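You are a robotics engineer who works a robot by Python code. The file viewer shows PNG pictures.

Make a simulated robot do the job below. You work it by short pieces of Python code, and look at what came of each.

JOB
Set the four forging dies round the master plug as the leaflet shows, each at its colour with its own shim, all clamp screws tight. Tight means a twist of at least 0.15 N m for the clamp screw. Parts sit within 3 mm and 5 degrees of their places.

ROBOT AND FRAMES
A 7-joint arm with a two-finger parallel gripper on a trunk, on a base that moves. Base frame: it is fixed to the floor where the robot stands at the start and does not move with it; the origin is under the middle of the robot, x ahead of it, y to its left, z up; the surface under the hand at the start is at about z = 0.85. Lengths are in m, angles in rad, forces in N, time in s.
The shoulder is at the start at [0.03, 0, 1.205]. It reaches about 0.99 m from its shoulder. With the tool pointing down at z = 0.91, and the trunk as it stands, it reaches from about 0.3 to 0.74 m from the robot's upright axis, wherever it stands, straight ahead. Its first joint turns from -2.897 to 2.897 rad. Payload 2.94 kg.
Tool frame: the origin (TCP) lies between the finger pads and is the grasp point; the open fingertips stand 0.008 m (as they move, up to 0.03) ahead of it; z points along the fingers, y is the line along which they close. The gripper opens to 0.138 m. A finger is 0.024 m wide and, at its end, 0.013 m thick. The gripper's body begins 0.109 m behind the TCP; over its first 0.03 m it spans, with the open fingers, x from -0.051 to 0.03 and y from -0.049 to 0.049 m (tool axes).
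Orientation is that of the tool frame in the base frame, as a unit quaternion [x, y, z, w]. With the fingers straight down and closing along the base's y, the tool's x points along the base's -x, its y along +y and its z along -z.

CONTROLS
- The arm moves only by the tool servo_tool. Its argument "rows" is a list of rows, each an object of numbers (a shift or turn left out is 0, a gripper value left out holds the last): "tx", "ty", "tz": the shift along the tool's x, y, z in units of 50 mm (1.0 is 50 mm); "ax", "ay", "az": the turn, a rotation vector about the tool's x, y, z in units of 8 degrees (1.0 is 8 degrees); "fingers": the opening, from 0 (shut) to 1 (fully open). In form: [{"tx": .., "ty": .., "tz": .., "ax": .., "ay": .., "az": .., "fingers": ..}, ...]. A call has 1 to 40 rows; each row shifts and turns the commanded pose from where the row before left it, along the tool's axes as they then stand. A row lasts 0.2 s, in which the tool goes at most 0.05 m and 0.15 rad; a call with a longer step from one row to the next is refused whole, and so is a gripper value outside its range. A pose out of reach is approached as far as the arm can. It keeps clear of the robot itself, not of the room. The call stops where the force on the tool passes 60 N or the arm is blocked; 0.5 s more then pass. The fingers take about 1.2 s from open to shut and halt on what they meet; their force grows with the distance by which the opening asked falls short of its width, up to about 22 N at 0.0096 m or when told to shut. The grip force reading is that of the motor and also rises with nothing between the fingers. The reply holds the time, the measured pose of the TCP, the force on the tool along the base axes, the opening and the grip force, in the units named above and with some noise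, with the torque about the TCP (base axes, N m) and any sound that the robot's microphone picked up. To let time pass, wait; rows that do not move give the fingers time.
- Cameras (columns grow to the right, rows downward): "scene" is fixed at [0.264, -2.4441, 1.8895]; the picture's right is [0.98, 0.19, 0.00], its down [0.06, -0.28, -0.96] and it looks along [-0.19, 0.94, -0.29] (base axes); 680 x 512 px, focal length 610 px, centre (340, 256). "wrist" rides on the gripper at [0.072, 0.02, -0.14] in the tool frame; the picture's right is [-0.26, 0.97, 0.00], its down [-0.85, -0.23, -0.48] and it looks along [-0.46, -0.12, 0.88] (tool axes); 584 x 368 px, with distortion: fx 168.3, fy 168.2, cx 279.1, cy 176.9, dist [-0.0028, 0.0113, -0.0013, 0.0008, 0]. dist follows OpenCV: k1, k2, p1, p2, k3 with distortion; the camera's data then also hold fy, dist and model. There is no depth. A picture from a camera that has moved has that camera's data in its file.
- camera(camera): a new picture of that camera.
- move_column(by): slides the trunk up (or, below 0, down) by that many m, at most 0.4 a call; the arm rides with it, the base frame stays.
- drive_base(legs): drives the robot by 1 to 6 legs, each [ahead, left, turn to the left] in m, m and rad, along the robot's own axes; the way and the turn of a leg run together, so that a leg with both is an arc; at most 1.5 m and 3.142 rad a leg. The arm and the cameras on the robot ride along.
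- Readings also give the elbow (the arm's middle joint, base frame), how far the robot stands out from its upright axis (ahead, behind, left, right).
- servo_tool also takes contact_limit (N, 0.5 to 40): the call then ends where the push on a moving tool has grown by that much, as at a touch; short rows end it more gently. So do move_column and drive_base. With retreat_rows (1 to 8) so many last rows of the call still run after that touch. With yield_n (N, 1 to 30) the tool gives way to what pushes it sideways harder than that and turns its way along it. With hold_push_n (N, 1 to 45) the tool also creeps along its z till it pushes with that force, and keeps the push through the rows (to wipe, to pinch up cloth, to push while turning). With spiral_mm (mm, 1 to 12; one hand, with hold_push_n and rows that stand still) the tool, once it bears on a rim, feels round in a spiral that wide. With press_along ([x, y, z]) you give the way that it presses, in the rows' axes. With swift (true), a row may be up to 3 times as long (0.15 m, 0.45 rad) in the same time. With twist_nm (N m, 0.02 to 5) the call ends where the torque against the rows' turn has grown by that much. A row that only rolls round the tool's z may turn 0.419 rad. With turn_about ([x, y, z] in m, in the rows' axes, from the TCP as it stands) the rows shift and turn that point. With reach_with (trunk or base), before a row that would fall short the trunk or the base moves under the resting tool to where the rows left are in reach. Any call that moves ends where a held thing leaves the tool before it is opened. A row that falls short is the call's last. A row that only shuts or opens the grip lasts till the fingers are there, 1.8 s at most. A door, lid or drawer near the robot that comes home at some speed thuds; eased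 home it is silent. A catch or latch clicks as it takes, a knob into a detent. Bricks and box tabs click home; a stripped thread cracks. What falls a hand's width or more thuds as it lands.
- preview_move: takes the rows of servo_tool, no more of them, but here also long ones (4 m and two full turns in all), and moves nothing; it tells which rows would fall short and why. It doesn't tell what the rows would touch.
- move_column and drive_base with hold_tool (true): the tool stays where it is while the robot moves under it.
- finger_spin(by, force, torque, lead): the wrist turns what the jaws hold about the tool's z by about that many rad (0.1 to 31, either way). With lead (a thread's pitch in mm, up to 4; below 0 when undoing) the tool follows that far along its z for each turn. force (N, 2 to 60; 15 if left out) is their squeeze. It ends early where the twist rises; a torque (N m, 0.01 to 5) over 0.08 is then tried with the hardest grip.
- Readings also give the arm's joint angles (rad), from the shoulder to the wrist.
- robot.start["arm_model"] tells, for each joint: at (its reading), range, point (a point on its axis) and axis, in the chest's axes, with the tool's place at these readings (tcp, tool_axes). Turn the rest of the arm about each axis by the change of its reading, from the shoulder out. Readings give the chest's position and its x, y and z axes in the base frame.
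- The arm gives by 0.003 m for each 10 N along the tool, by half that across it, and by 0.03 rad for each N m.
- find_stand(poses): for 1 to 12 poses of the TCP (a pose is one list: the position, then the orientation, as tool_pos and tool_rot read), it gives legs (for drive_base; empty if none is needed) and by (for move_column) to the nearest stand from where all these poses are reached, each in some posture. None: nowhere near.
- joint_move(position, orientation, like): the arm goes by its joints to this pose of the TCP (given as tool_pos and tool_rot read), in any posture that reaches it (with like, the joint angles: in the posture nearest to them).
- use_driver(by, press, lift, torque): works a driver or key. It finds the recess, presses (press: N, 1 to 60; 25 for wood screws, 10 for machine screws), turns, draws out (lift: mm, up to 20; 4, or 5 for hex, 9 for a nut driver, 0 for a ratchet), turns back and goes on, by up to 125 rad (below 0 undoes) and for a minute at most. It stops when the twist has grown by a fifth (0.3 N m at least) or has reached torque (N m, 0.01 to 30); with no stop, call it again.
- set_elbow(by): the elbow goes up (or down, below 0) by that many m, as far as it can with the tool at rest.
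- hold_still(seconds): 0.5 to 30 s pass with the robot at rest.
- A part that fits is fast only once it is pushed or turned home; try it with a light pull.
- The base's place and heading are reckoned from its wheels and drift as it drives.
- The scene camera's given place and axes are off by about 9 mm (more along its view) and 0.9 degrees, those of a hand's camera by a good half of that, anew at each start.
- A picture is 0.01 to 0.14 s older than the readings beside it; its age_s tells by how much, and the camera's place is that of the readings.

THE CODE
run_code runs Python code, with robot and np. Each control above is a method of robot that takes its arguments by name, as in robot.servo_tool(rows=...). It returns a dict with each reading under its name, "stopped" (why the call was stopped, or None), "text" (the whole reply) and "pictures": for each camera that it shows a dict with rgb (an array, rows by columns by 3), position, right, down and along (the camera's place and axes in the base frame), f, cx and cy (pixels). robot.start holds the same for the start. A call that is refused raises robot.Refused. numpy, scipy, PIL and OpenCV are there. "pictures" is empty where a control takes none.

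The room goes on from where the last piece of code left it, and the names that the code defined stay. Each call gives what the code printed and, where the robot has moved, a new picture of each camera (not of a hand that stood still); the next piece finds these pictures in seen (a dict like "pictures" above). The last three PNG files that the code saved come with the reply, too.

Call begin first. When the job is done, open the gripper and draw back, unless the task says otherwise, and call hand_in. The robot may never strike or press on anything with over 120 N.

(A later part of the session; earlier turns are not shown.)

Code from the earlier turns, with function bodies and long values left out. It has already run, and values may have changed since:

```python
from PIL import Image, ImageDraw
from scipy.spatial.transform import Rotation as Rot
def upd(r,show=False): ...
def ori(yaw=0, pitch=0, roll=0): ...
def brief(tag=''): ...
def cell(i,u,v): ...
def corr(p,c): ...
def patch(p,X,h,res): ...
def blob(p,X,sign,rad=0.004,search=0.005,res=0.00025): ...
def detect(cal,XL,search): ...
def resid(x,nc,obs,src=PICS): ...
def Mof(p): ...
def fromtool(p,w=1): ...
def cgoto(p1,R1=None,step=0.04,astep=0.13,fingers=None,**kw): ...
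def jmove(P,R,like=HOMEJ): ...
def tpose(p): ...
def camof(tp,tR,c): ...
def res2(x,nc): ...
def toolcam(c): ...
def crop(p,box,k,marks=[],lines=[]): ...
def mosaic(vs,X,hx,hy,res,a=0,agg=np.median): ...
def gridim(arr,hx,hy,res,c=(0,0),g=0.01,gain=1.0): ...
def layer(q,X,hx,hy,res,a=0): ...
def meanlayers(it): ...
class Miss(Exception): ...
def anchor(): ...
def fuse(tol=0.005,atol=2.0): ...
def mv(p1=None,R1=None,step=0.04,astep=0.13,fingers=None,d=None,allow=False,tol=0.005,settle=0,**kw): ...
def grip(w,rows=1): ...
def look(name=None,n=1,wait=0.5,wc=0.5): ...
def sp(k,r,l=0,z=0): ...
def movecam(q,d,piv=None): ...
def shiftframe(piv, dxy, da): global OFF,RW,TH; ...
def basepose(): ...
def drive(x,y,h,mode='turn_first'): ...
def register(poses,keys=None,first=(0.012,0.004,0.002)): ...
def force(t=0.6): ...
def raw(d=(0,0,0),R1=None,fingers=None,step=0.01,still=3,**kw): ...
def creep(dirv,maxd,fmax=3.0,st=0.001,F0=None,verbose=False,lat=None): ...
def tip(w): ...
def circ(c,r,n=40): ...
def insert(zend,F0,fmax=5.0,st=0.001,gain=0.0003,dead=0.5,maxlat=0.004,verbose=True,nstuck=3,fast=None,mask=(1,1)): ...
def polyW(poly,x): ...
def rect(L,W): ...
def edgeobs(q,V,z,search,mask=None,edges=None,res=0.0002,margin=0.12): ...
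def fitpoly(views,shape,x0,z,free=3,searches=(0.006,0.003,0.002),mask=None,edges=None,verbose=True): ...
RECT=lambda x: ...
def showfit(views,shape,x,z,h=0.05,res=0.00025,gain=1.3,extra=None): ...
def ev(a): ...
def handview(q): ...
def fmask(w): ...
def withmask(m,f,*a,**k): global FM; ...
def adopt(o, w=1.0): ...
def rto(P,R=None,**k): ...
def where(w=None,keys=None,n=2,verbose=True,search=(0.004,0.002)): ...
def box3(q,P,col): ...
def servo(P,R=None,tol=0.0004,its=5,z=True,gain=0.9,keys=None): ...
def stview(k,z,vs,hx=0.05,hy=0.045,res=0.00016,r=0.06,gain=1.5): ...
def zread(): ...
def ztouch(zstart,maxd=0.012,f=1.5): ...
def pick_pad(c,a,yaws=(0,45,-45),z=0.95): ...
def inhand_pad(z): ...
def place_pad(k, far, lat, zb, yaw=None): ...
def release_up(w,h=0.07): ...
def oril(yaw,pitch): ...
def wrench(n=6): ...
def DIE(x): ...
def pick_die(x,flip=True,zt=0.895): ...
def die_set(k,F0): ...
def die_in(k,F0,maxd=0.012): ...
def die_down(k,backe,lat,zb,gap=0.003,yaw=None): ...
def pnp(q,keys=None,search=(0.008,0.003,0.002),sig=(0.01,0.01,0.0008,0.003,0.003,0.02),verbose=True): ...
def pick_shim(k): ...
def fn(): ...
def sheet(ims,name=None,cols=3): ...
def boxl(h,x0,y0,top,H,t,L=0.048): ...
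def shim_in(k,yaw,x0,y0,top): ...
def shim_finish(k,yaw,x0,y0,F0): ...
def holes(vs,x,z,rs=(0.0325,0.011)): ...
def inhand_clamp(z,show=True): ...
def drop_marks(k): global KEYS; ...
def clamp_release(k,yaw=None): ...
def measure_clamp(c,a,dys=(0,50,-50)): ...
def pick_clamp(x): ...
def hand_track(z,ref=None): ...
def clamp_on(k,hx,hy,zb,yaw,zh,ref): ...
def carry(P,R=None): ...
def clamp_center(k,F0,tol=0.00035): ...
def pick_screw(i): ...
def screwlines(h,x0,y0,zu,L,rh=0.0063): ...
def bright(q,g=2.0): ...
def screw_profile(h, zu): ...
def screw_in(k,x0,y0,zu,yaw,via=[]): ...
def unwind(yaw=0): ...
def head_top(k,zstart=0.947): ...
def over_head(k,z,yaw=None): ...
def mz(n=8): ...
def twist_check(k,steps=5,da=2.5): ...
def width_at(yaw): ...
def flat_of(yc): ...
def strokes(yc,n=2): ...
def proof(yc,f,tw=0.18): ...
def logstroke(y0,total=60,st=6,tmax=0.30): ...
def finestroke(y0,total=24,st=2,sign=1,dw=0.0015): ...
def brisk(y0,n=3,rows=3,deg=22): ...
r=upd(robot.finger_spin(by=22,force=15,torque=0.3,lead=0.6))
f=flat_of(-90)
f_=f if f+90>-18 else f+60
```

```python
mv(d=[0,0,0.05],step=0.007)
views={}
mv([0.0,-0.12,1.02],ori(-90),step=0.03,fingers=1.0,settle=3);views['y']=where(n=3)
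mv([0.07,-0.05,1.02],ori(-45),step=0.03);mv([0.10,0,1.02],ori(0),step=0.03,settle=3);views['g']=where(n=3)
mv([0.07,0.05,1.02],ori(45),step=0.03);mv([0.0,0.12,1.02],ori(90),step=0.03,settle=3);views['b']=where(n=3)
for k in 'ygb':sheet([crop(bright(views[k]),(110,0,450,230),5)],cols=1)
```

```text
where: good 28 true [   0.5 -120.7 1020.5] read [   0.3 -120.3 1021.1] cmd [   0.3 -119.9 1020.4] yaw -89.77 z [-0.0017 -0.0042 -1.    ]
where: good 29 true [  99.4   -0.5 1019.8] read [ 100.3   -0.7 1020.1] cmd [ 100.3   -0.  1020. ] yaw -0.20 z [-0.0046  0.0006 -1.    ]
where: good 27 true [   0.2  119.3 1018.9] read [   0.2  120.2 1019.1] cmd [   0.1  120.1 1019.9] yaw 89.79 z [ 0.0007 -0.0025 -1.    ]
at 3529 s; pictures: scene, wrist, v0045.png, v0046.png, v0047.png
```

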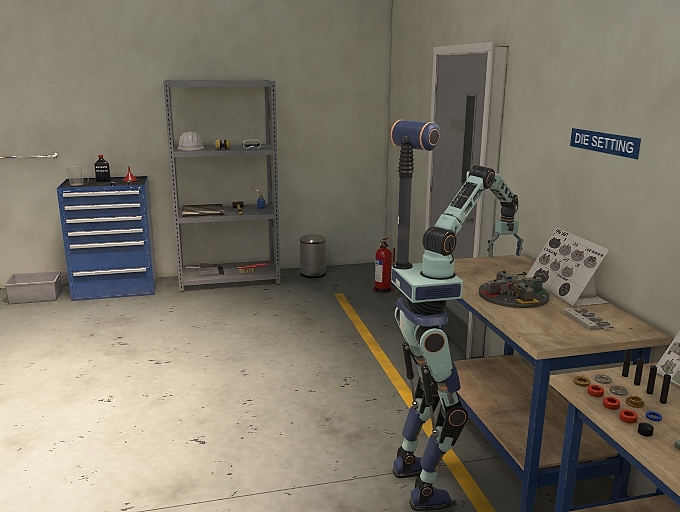

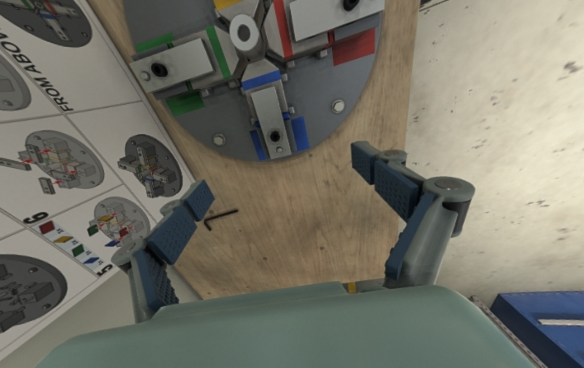

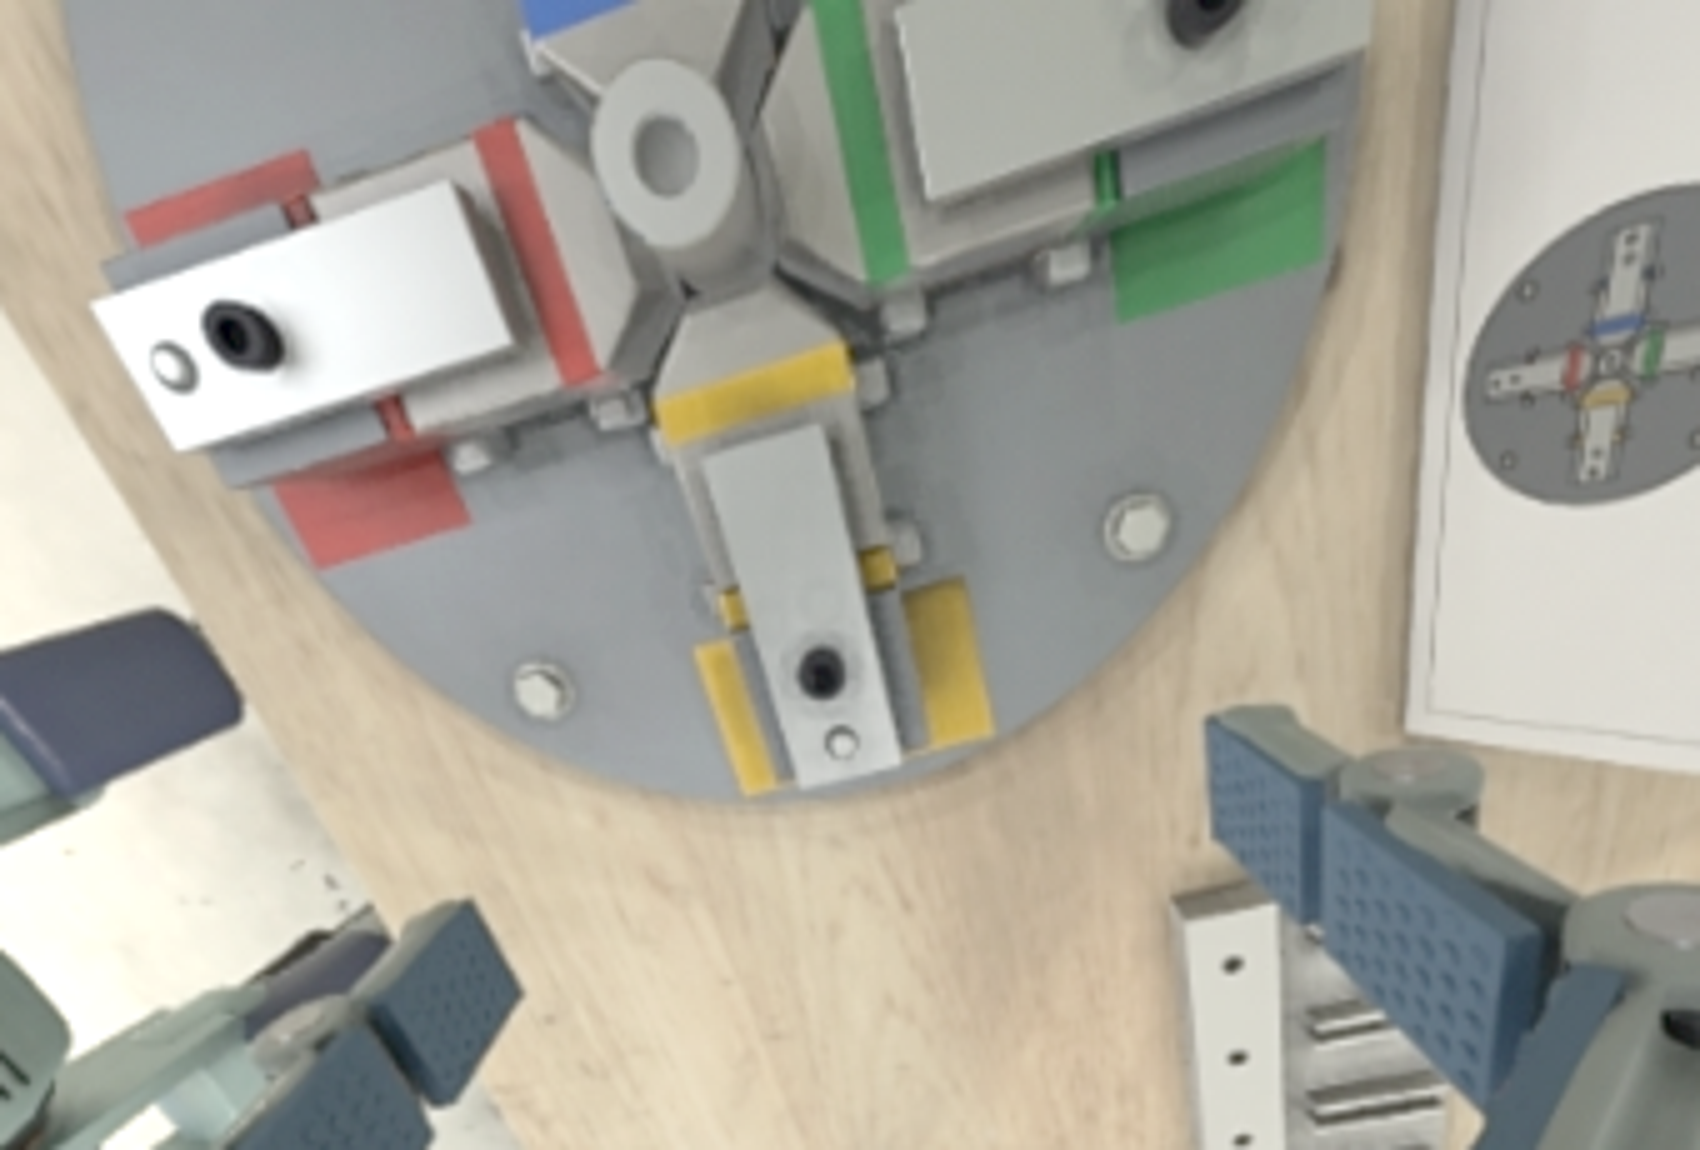

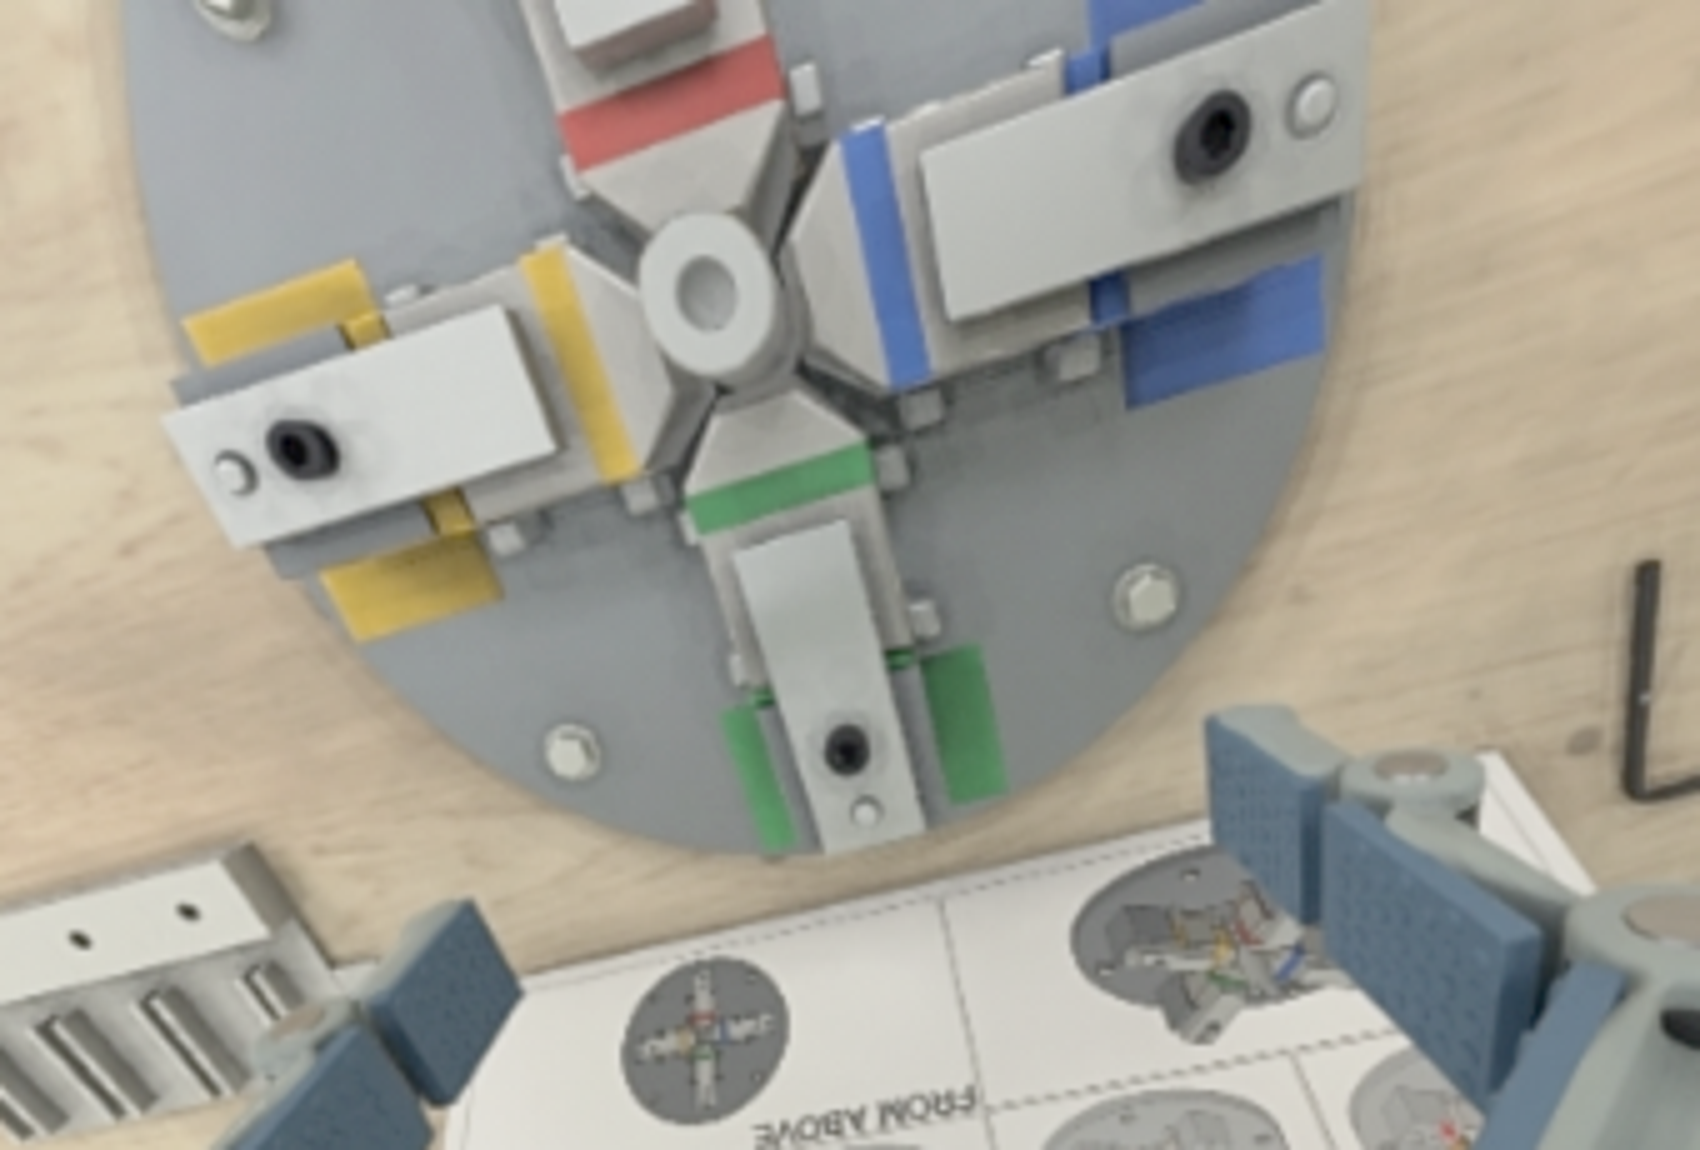

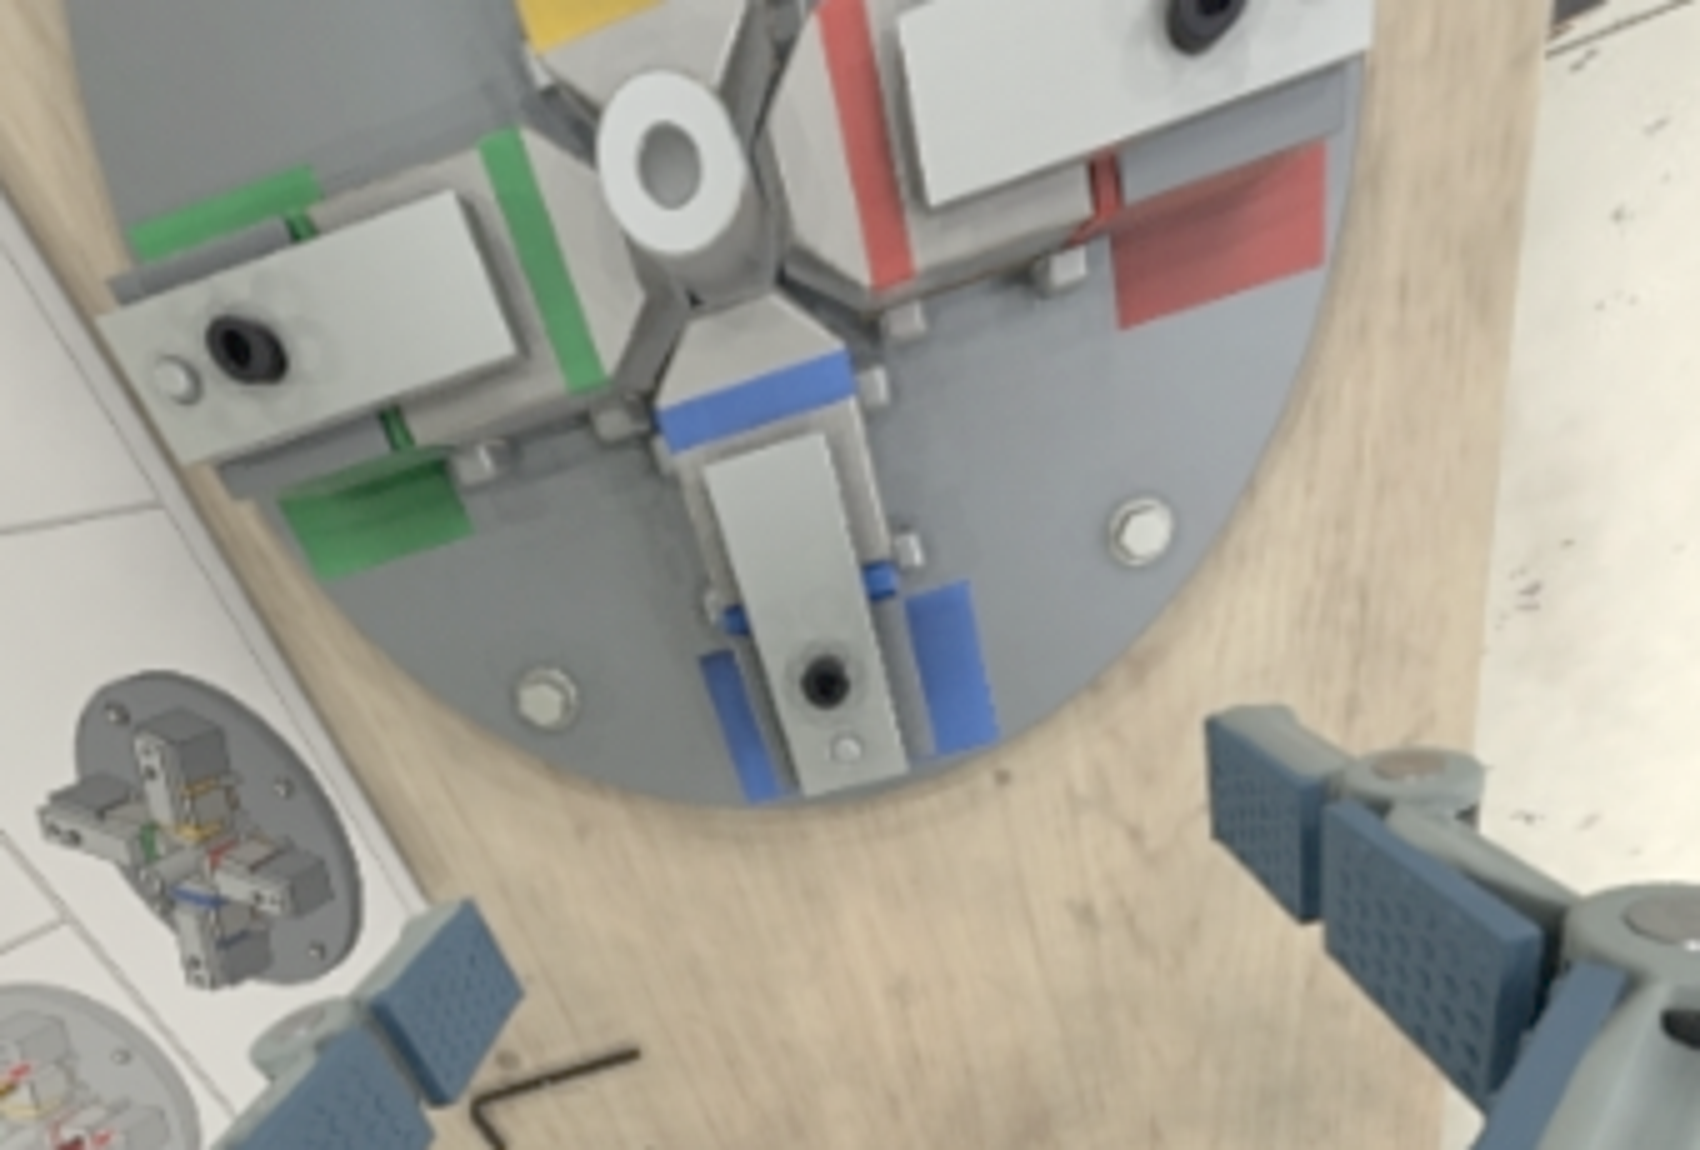

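```python
ims=[]
for k,vk in (('g','g'),('b','b'),('y','y'),('r','y')):
    ims+=stview(k,0.930,[views[vk]],hx=0.065,hy=0.03,res=0.00016,r=0.078)
sheet(ims,cols=2)
ims=[]
for k,vk in (('g','g'),('b','b'),('y','y'),('r','y')):
    ims+=stview(k,0.918,[views[vk]],hx=0.05,hy=0.03,res=0.00013,r=0.05)
sheet(ims,cols=2)
mv([0.02,0.10,1.10],ori(45),step=0.03);mv([0.08,0.0,1.14],ori(0),step=0.03)
mv([0.06,0,1.16],Rot.from_euler('y',-30,degrees=True)*ori(0),step=0.03,settle=3);q=look(n=3)
im=Image.fromarray(q['rgb']).rotate(180);im=im.resize((584*3,368*3),Image.BICUBIC);sheet([im],cols=1)
```

```text
at 3535 s; pictures: scene, wrist, v0048.png, v0049.png, v0050.png
```

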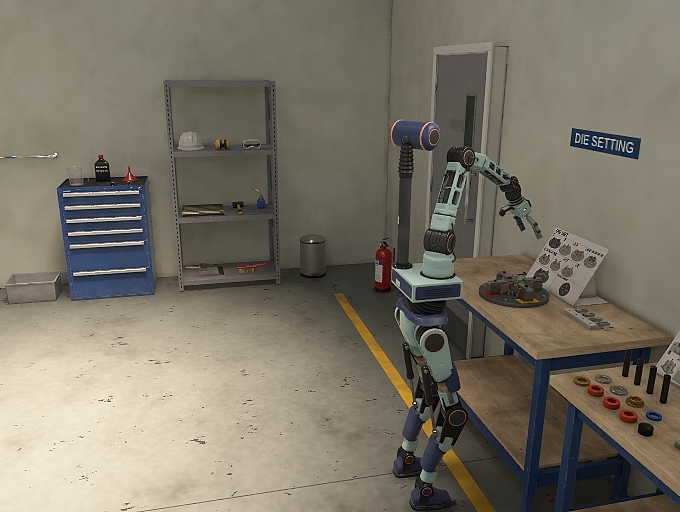

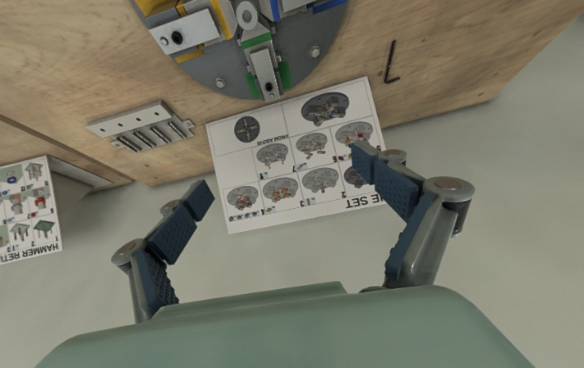

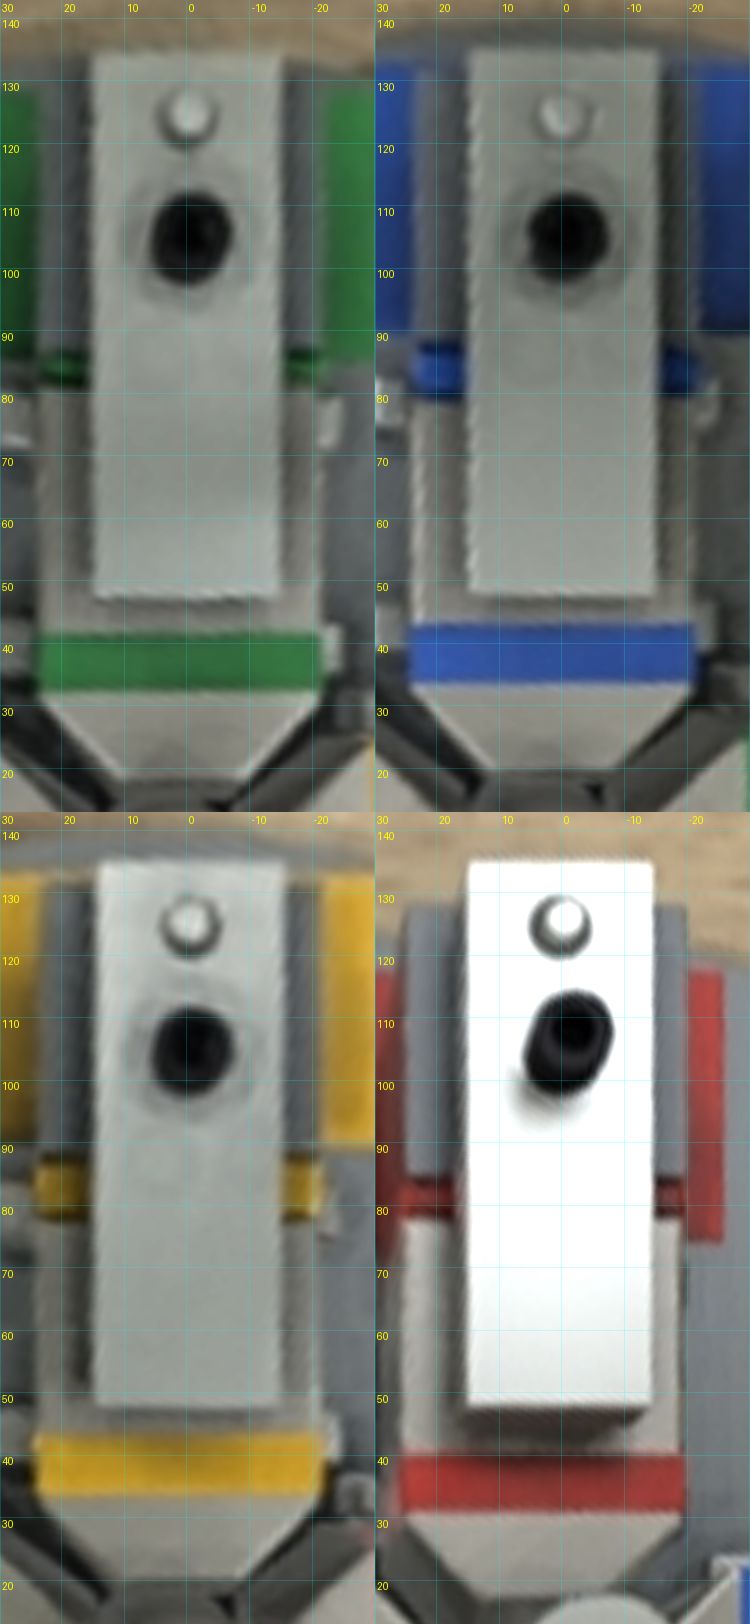

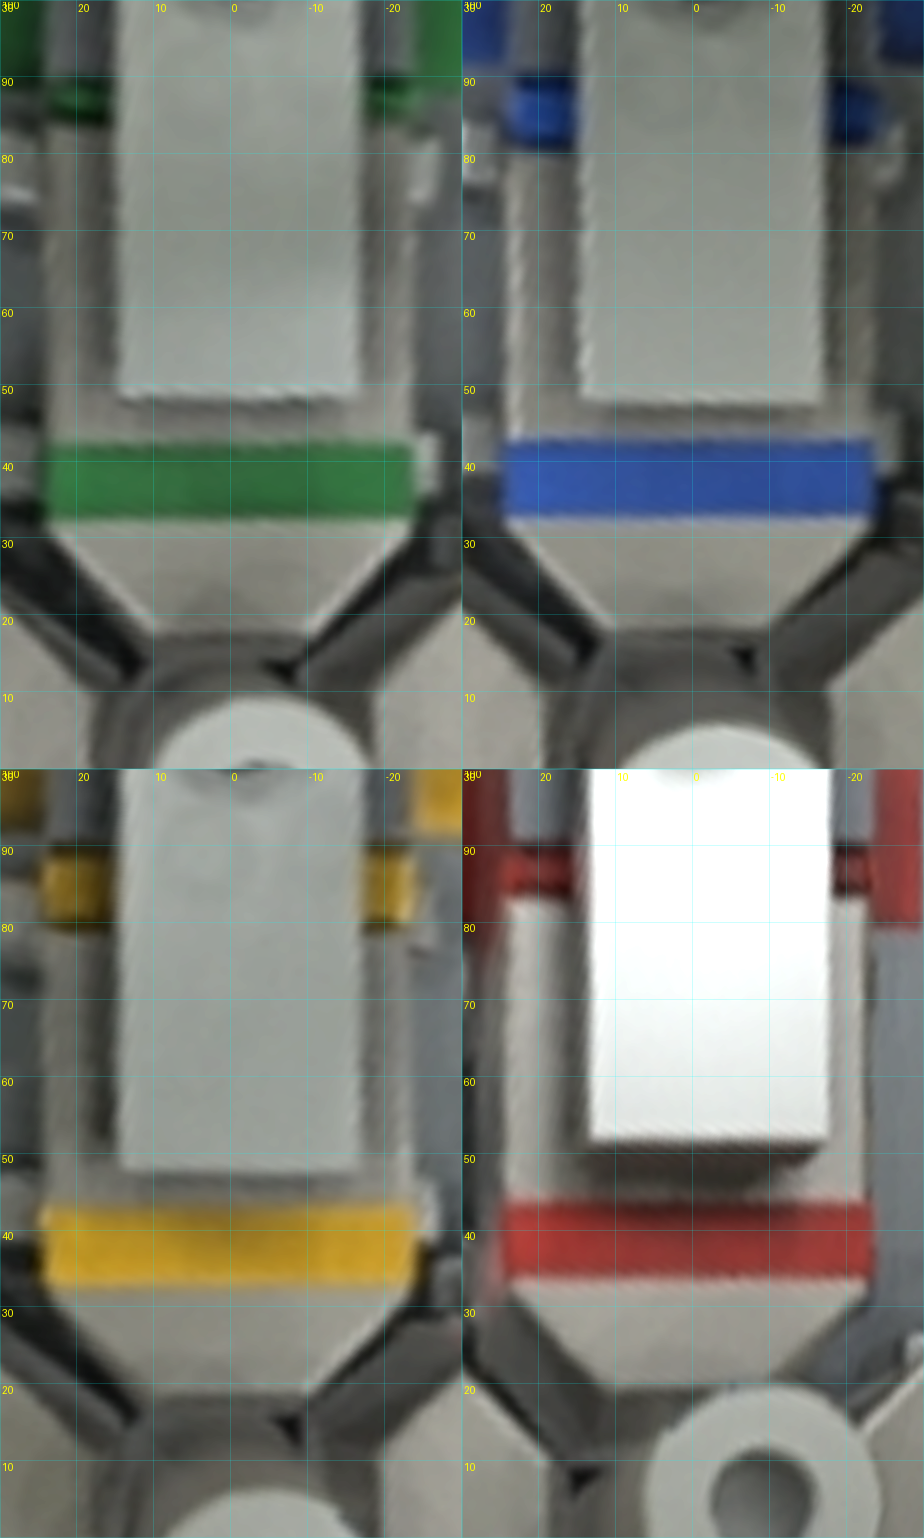

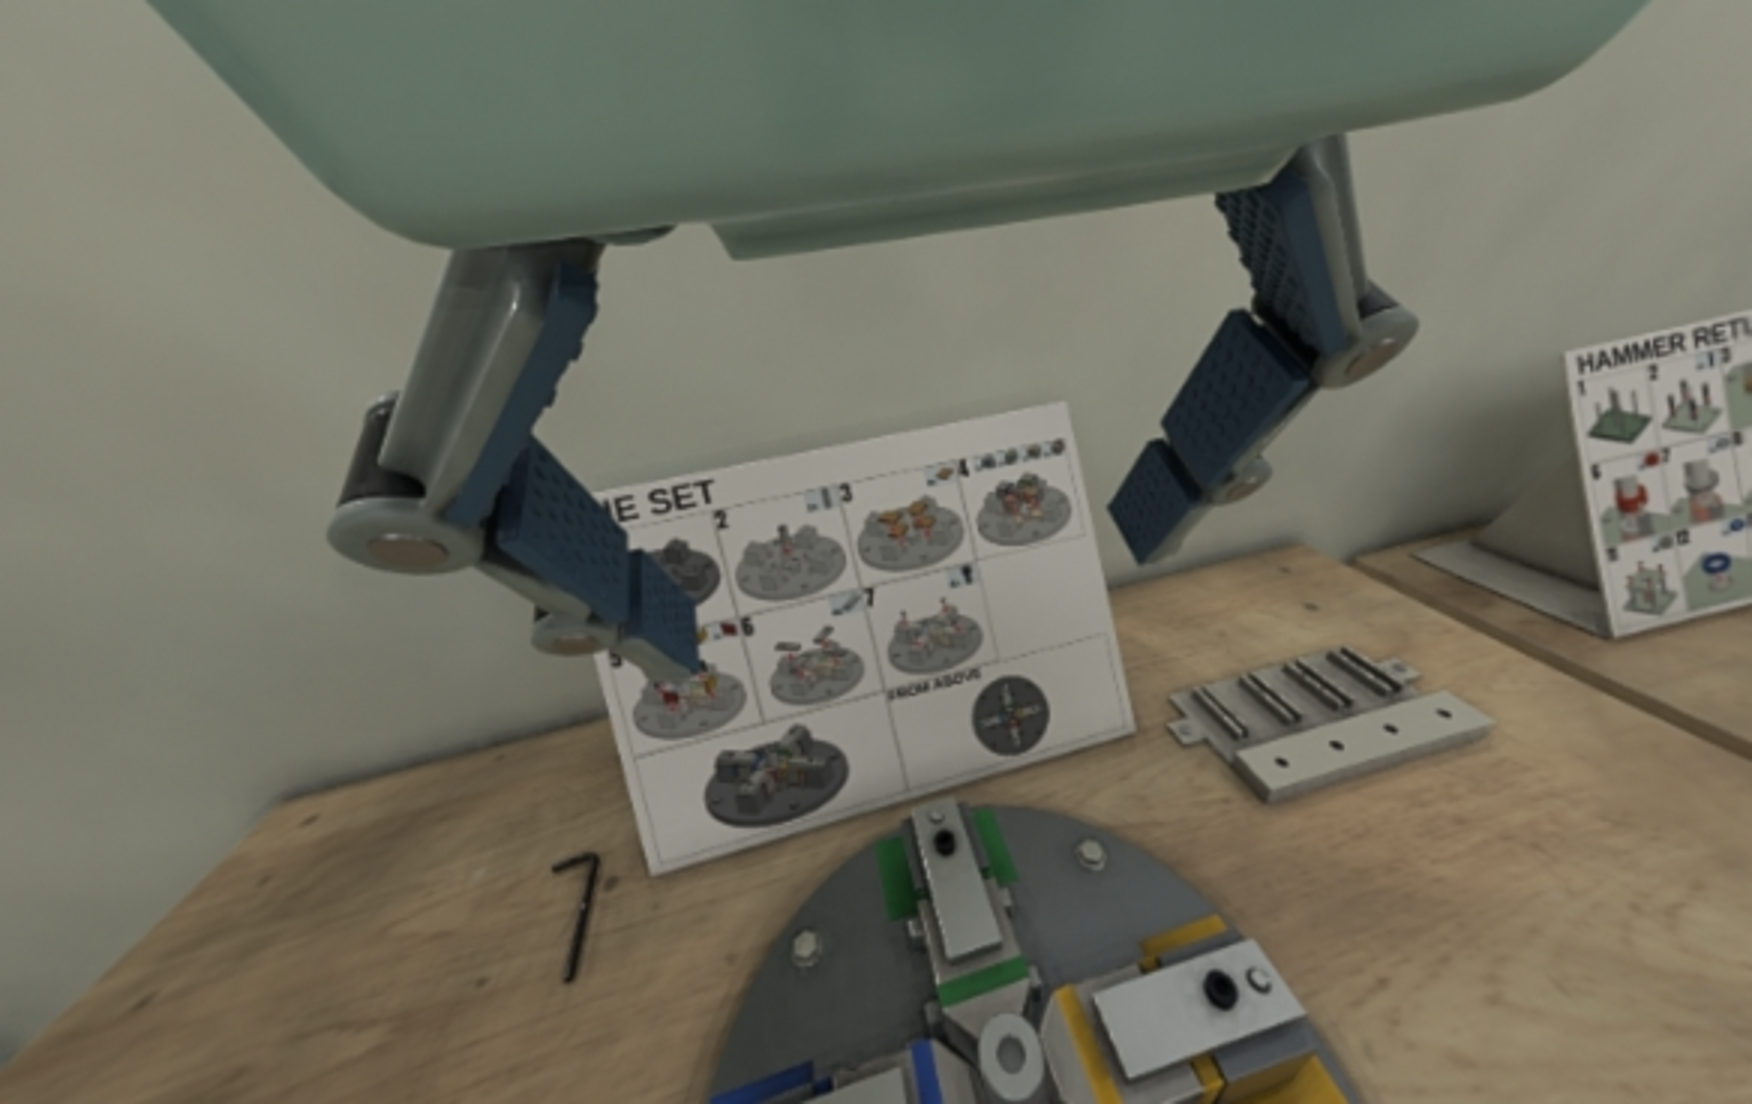

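```python
mv([-0.12,-0.05,1.18],ori(0),step=0.03,fingers=1.0,settle=3);brief();q=look(n=3)
sheet([Image.fromarray(q['rgb']).rotate(180).resize((584*3,368*3),Image.BICUBIC)],cols=1)
```

```text
t=3537 pos [-0.1196 -0.0488  1.1795] z [ 0.002 -0.002 -1.   ] yaw=0.1 F [-0.5  0.2  0. ] M [0.02 0.01 0.01] op 0.1377 gf 0.1 stop None
at 3538 s; pictures: scene, wrist, v0051.png
```

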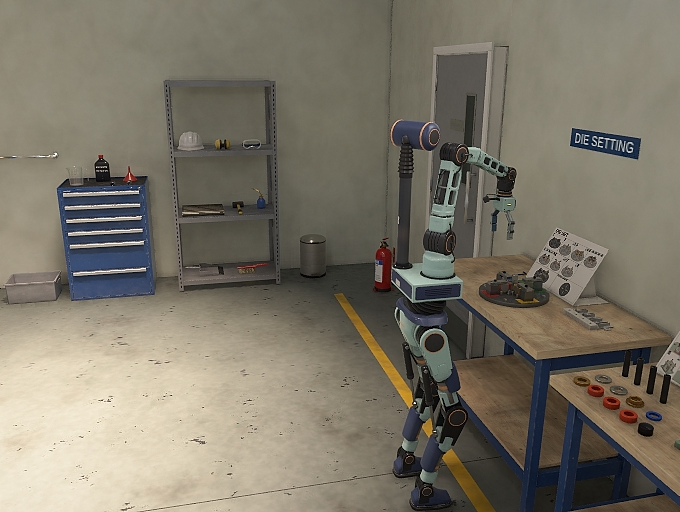

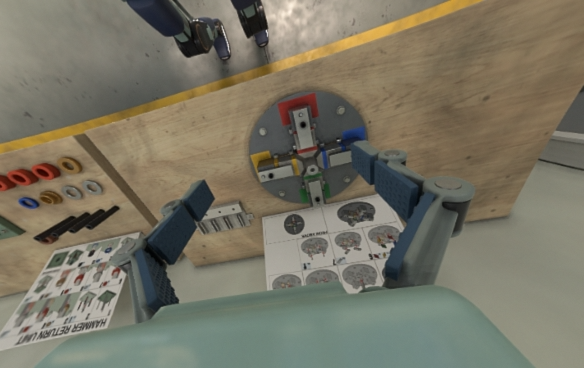

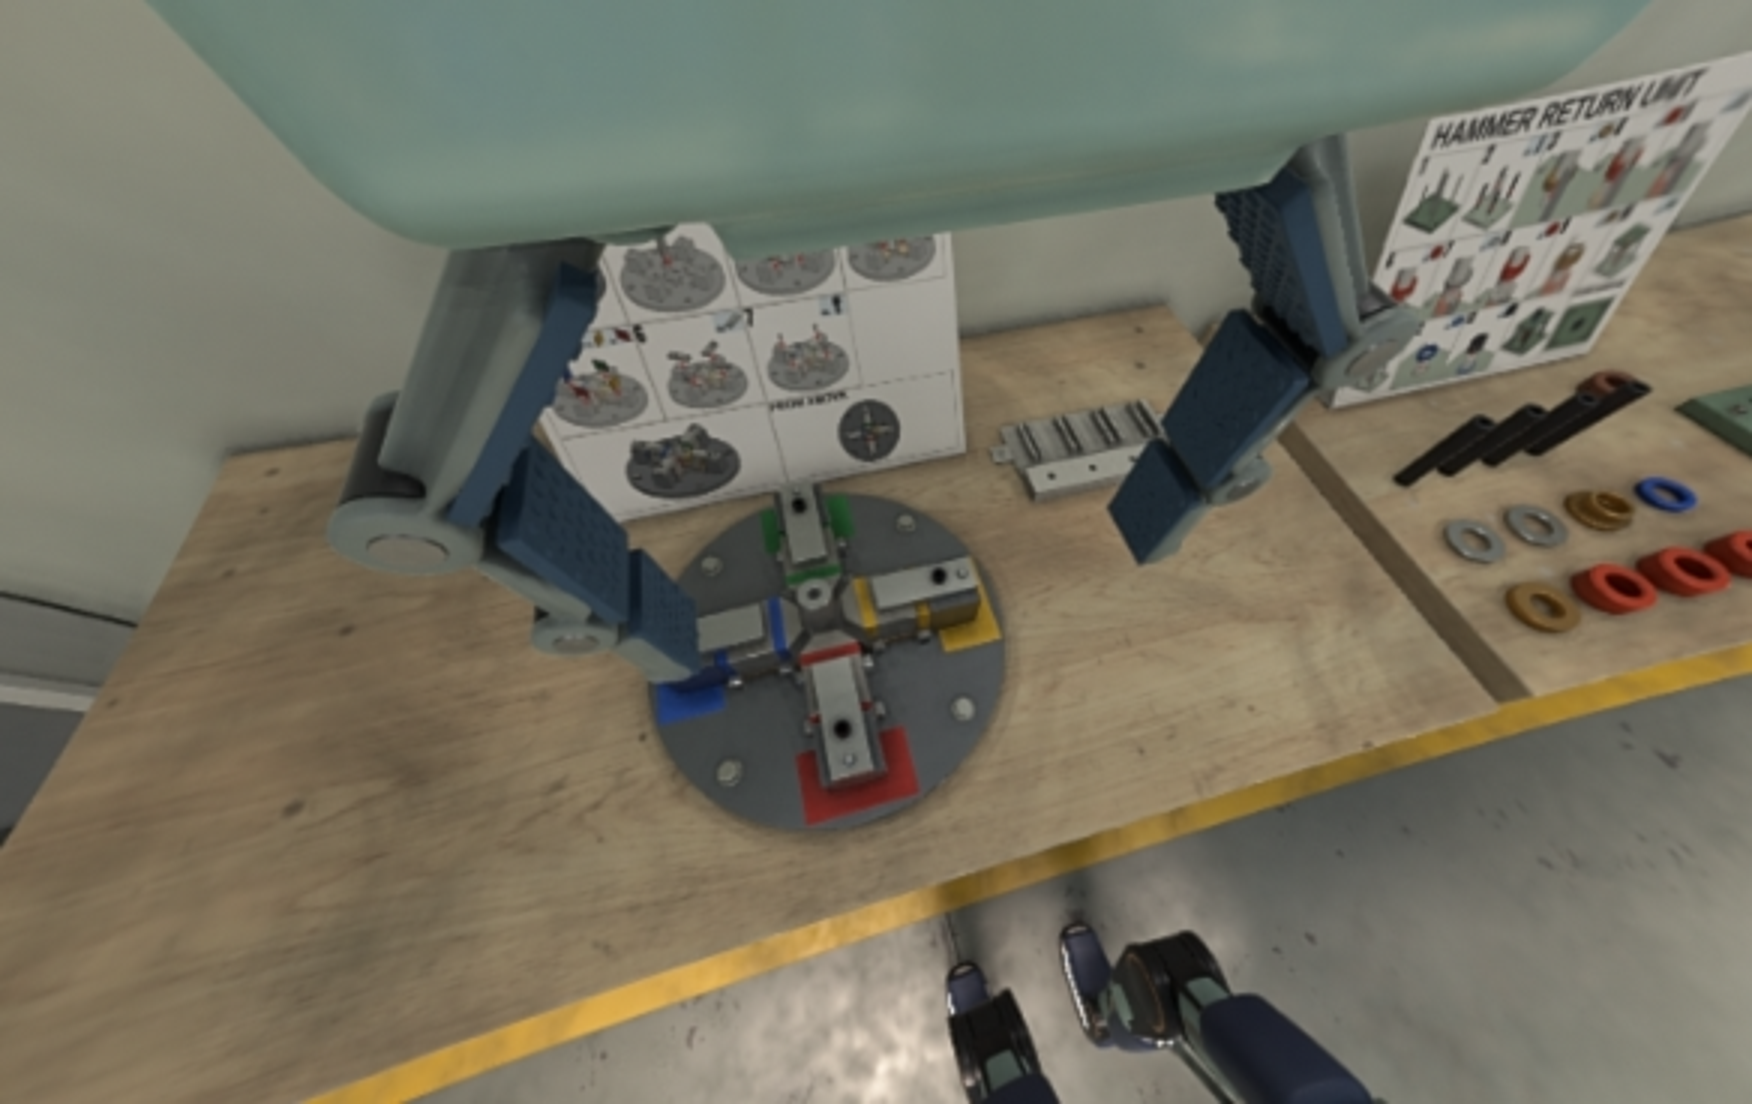

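Request:
hand_in()

```text
Handed in.
```

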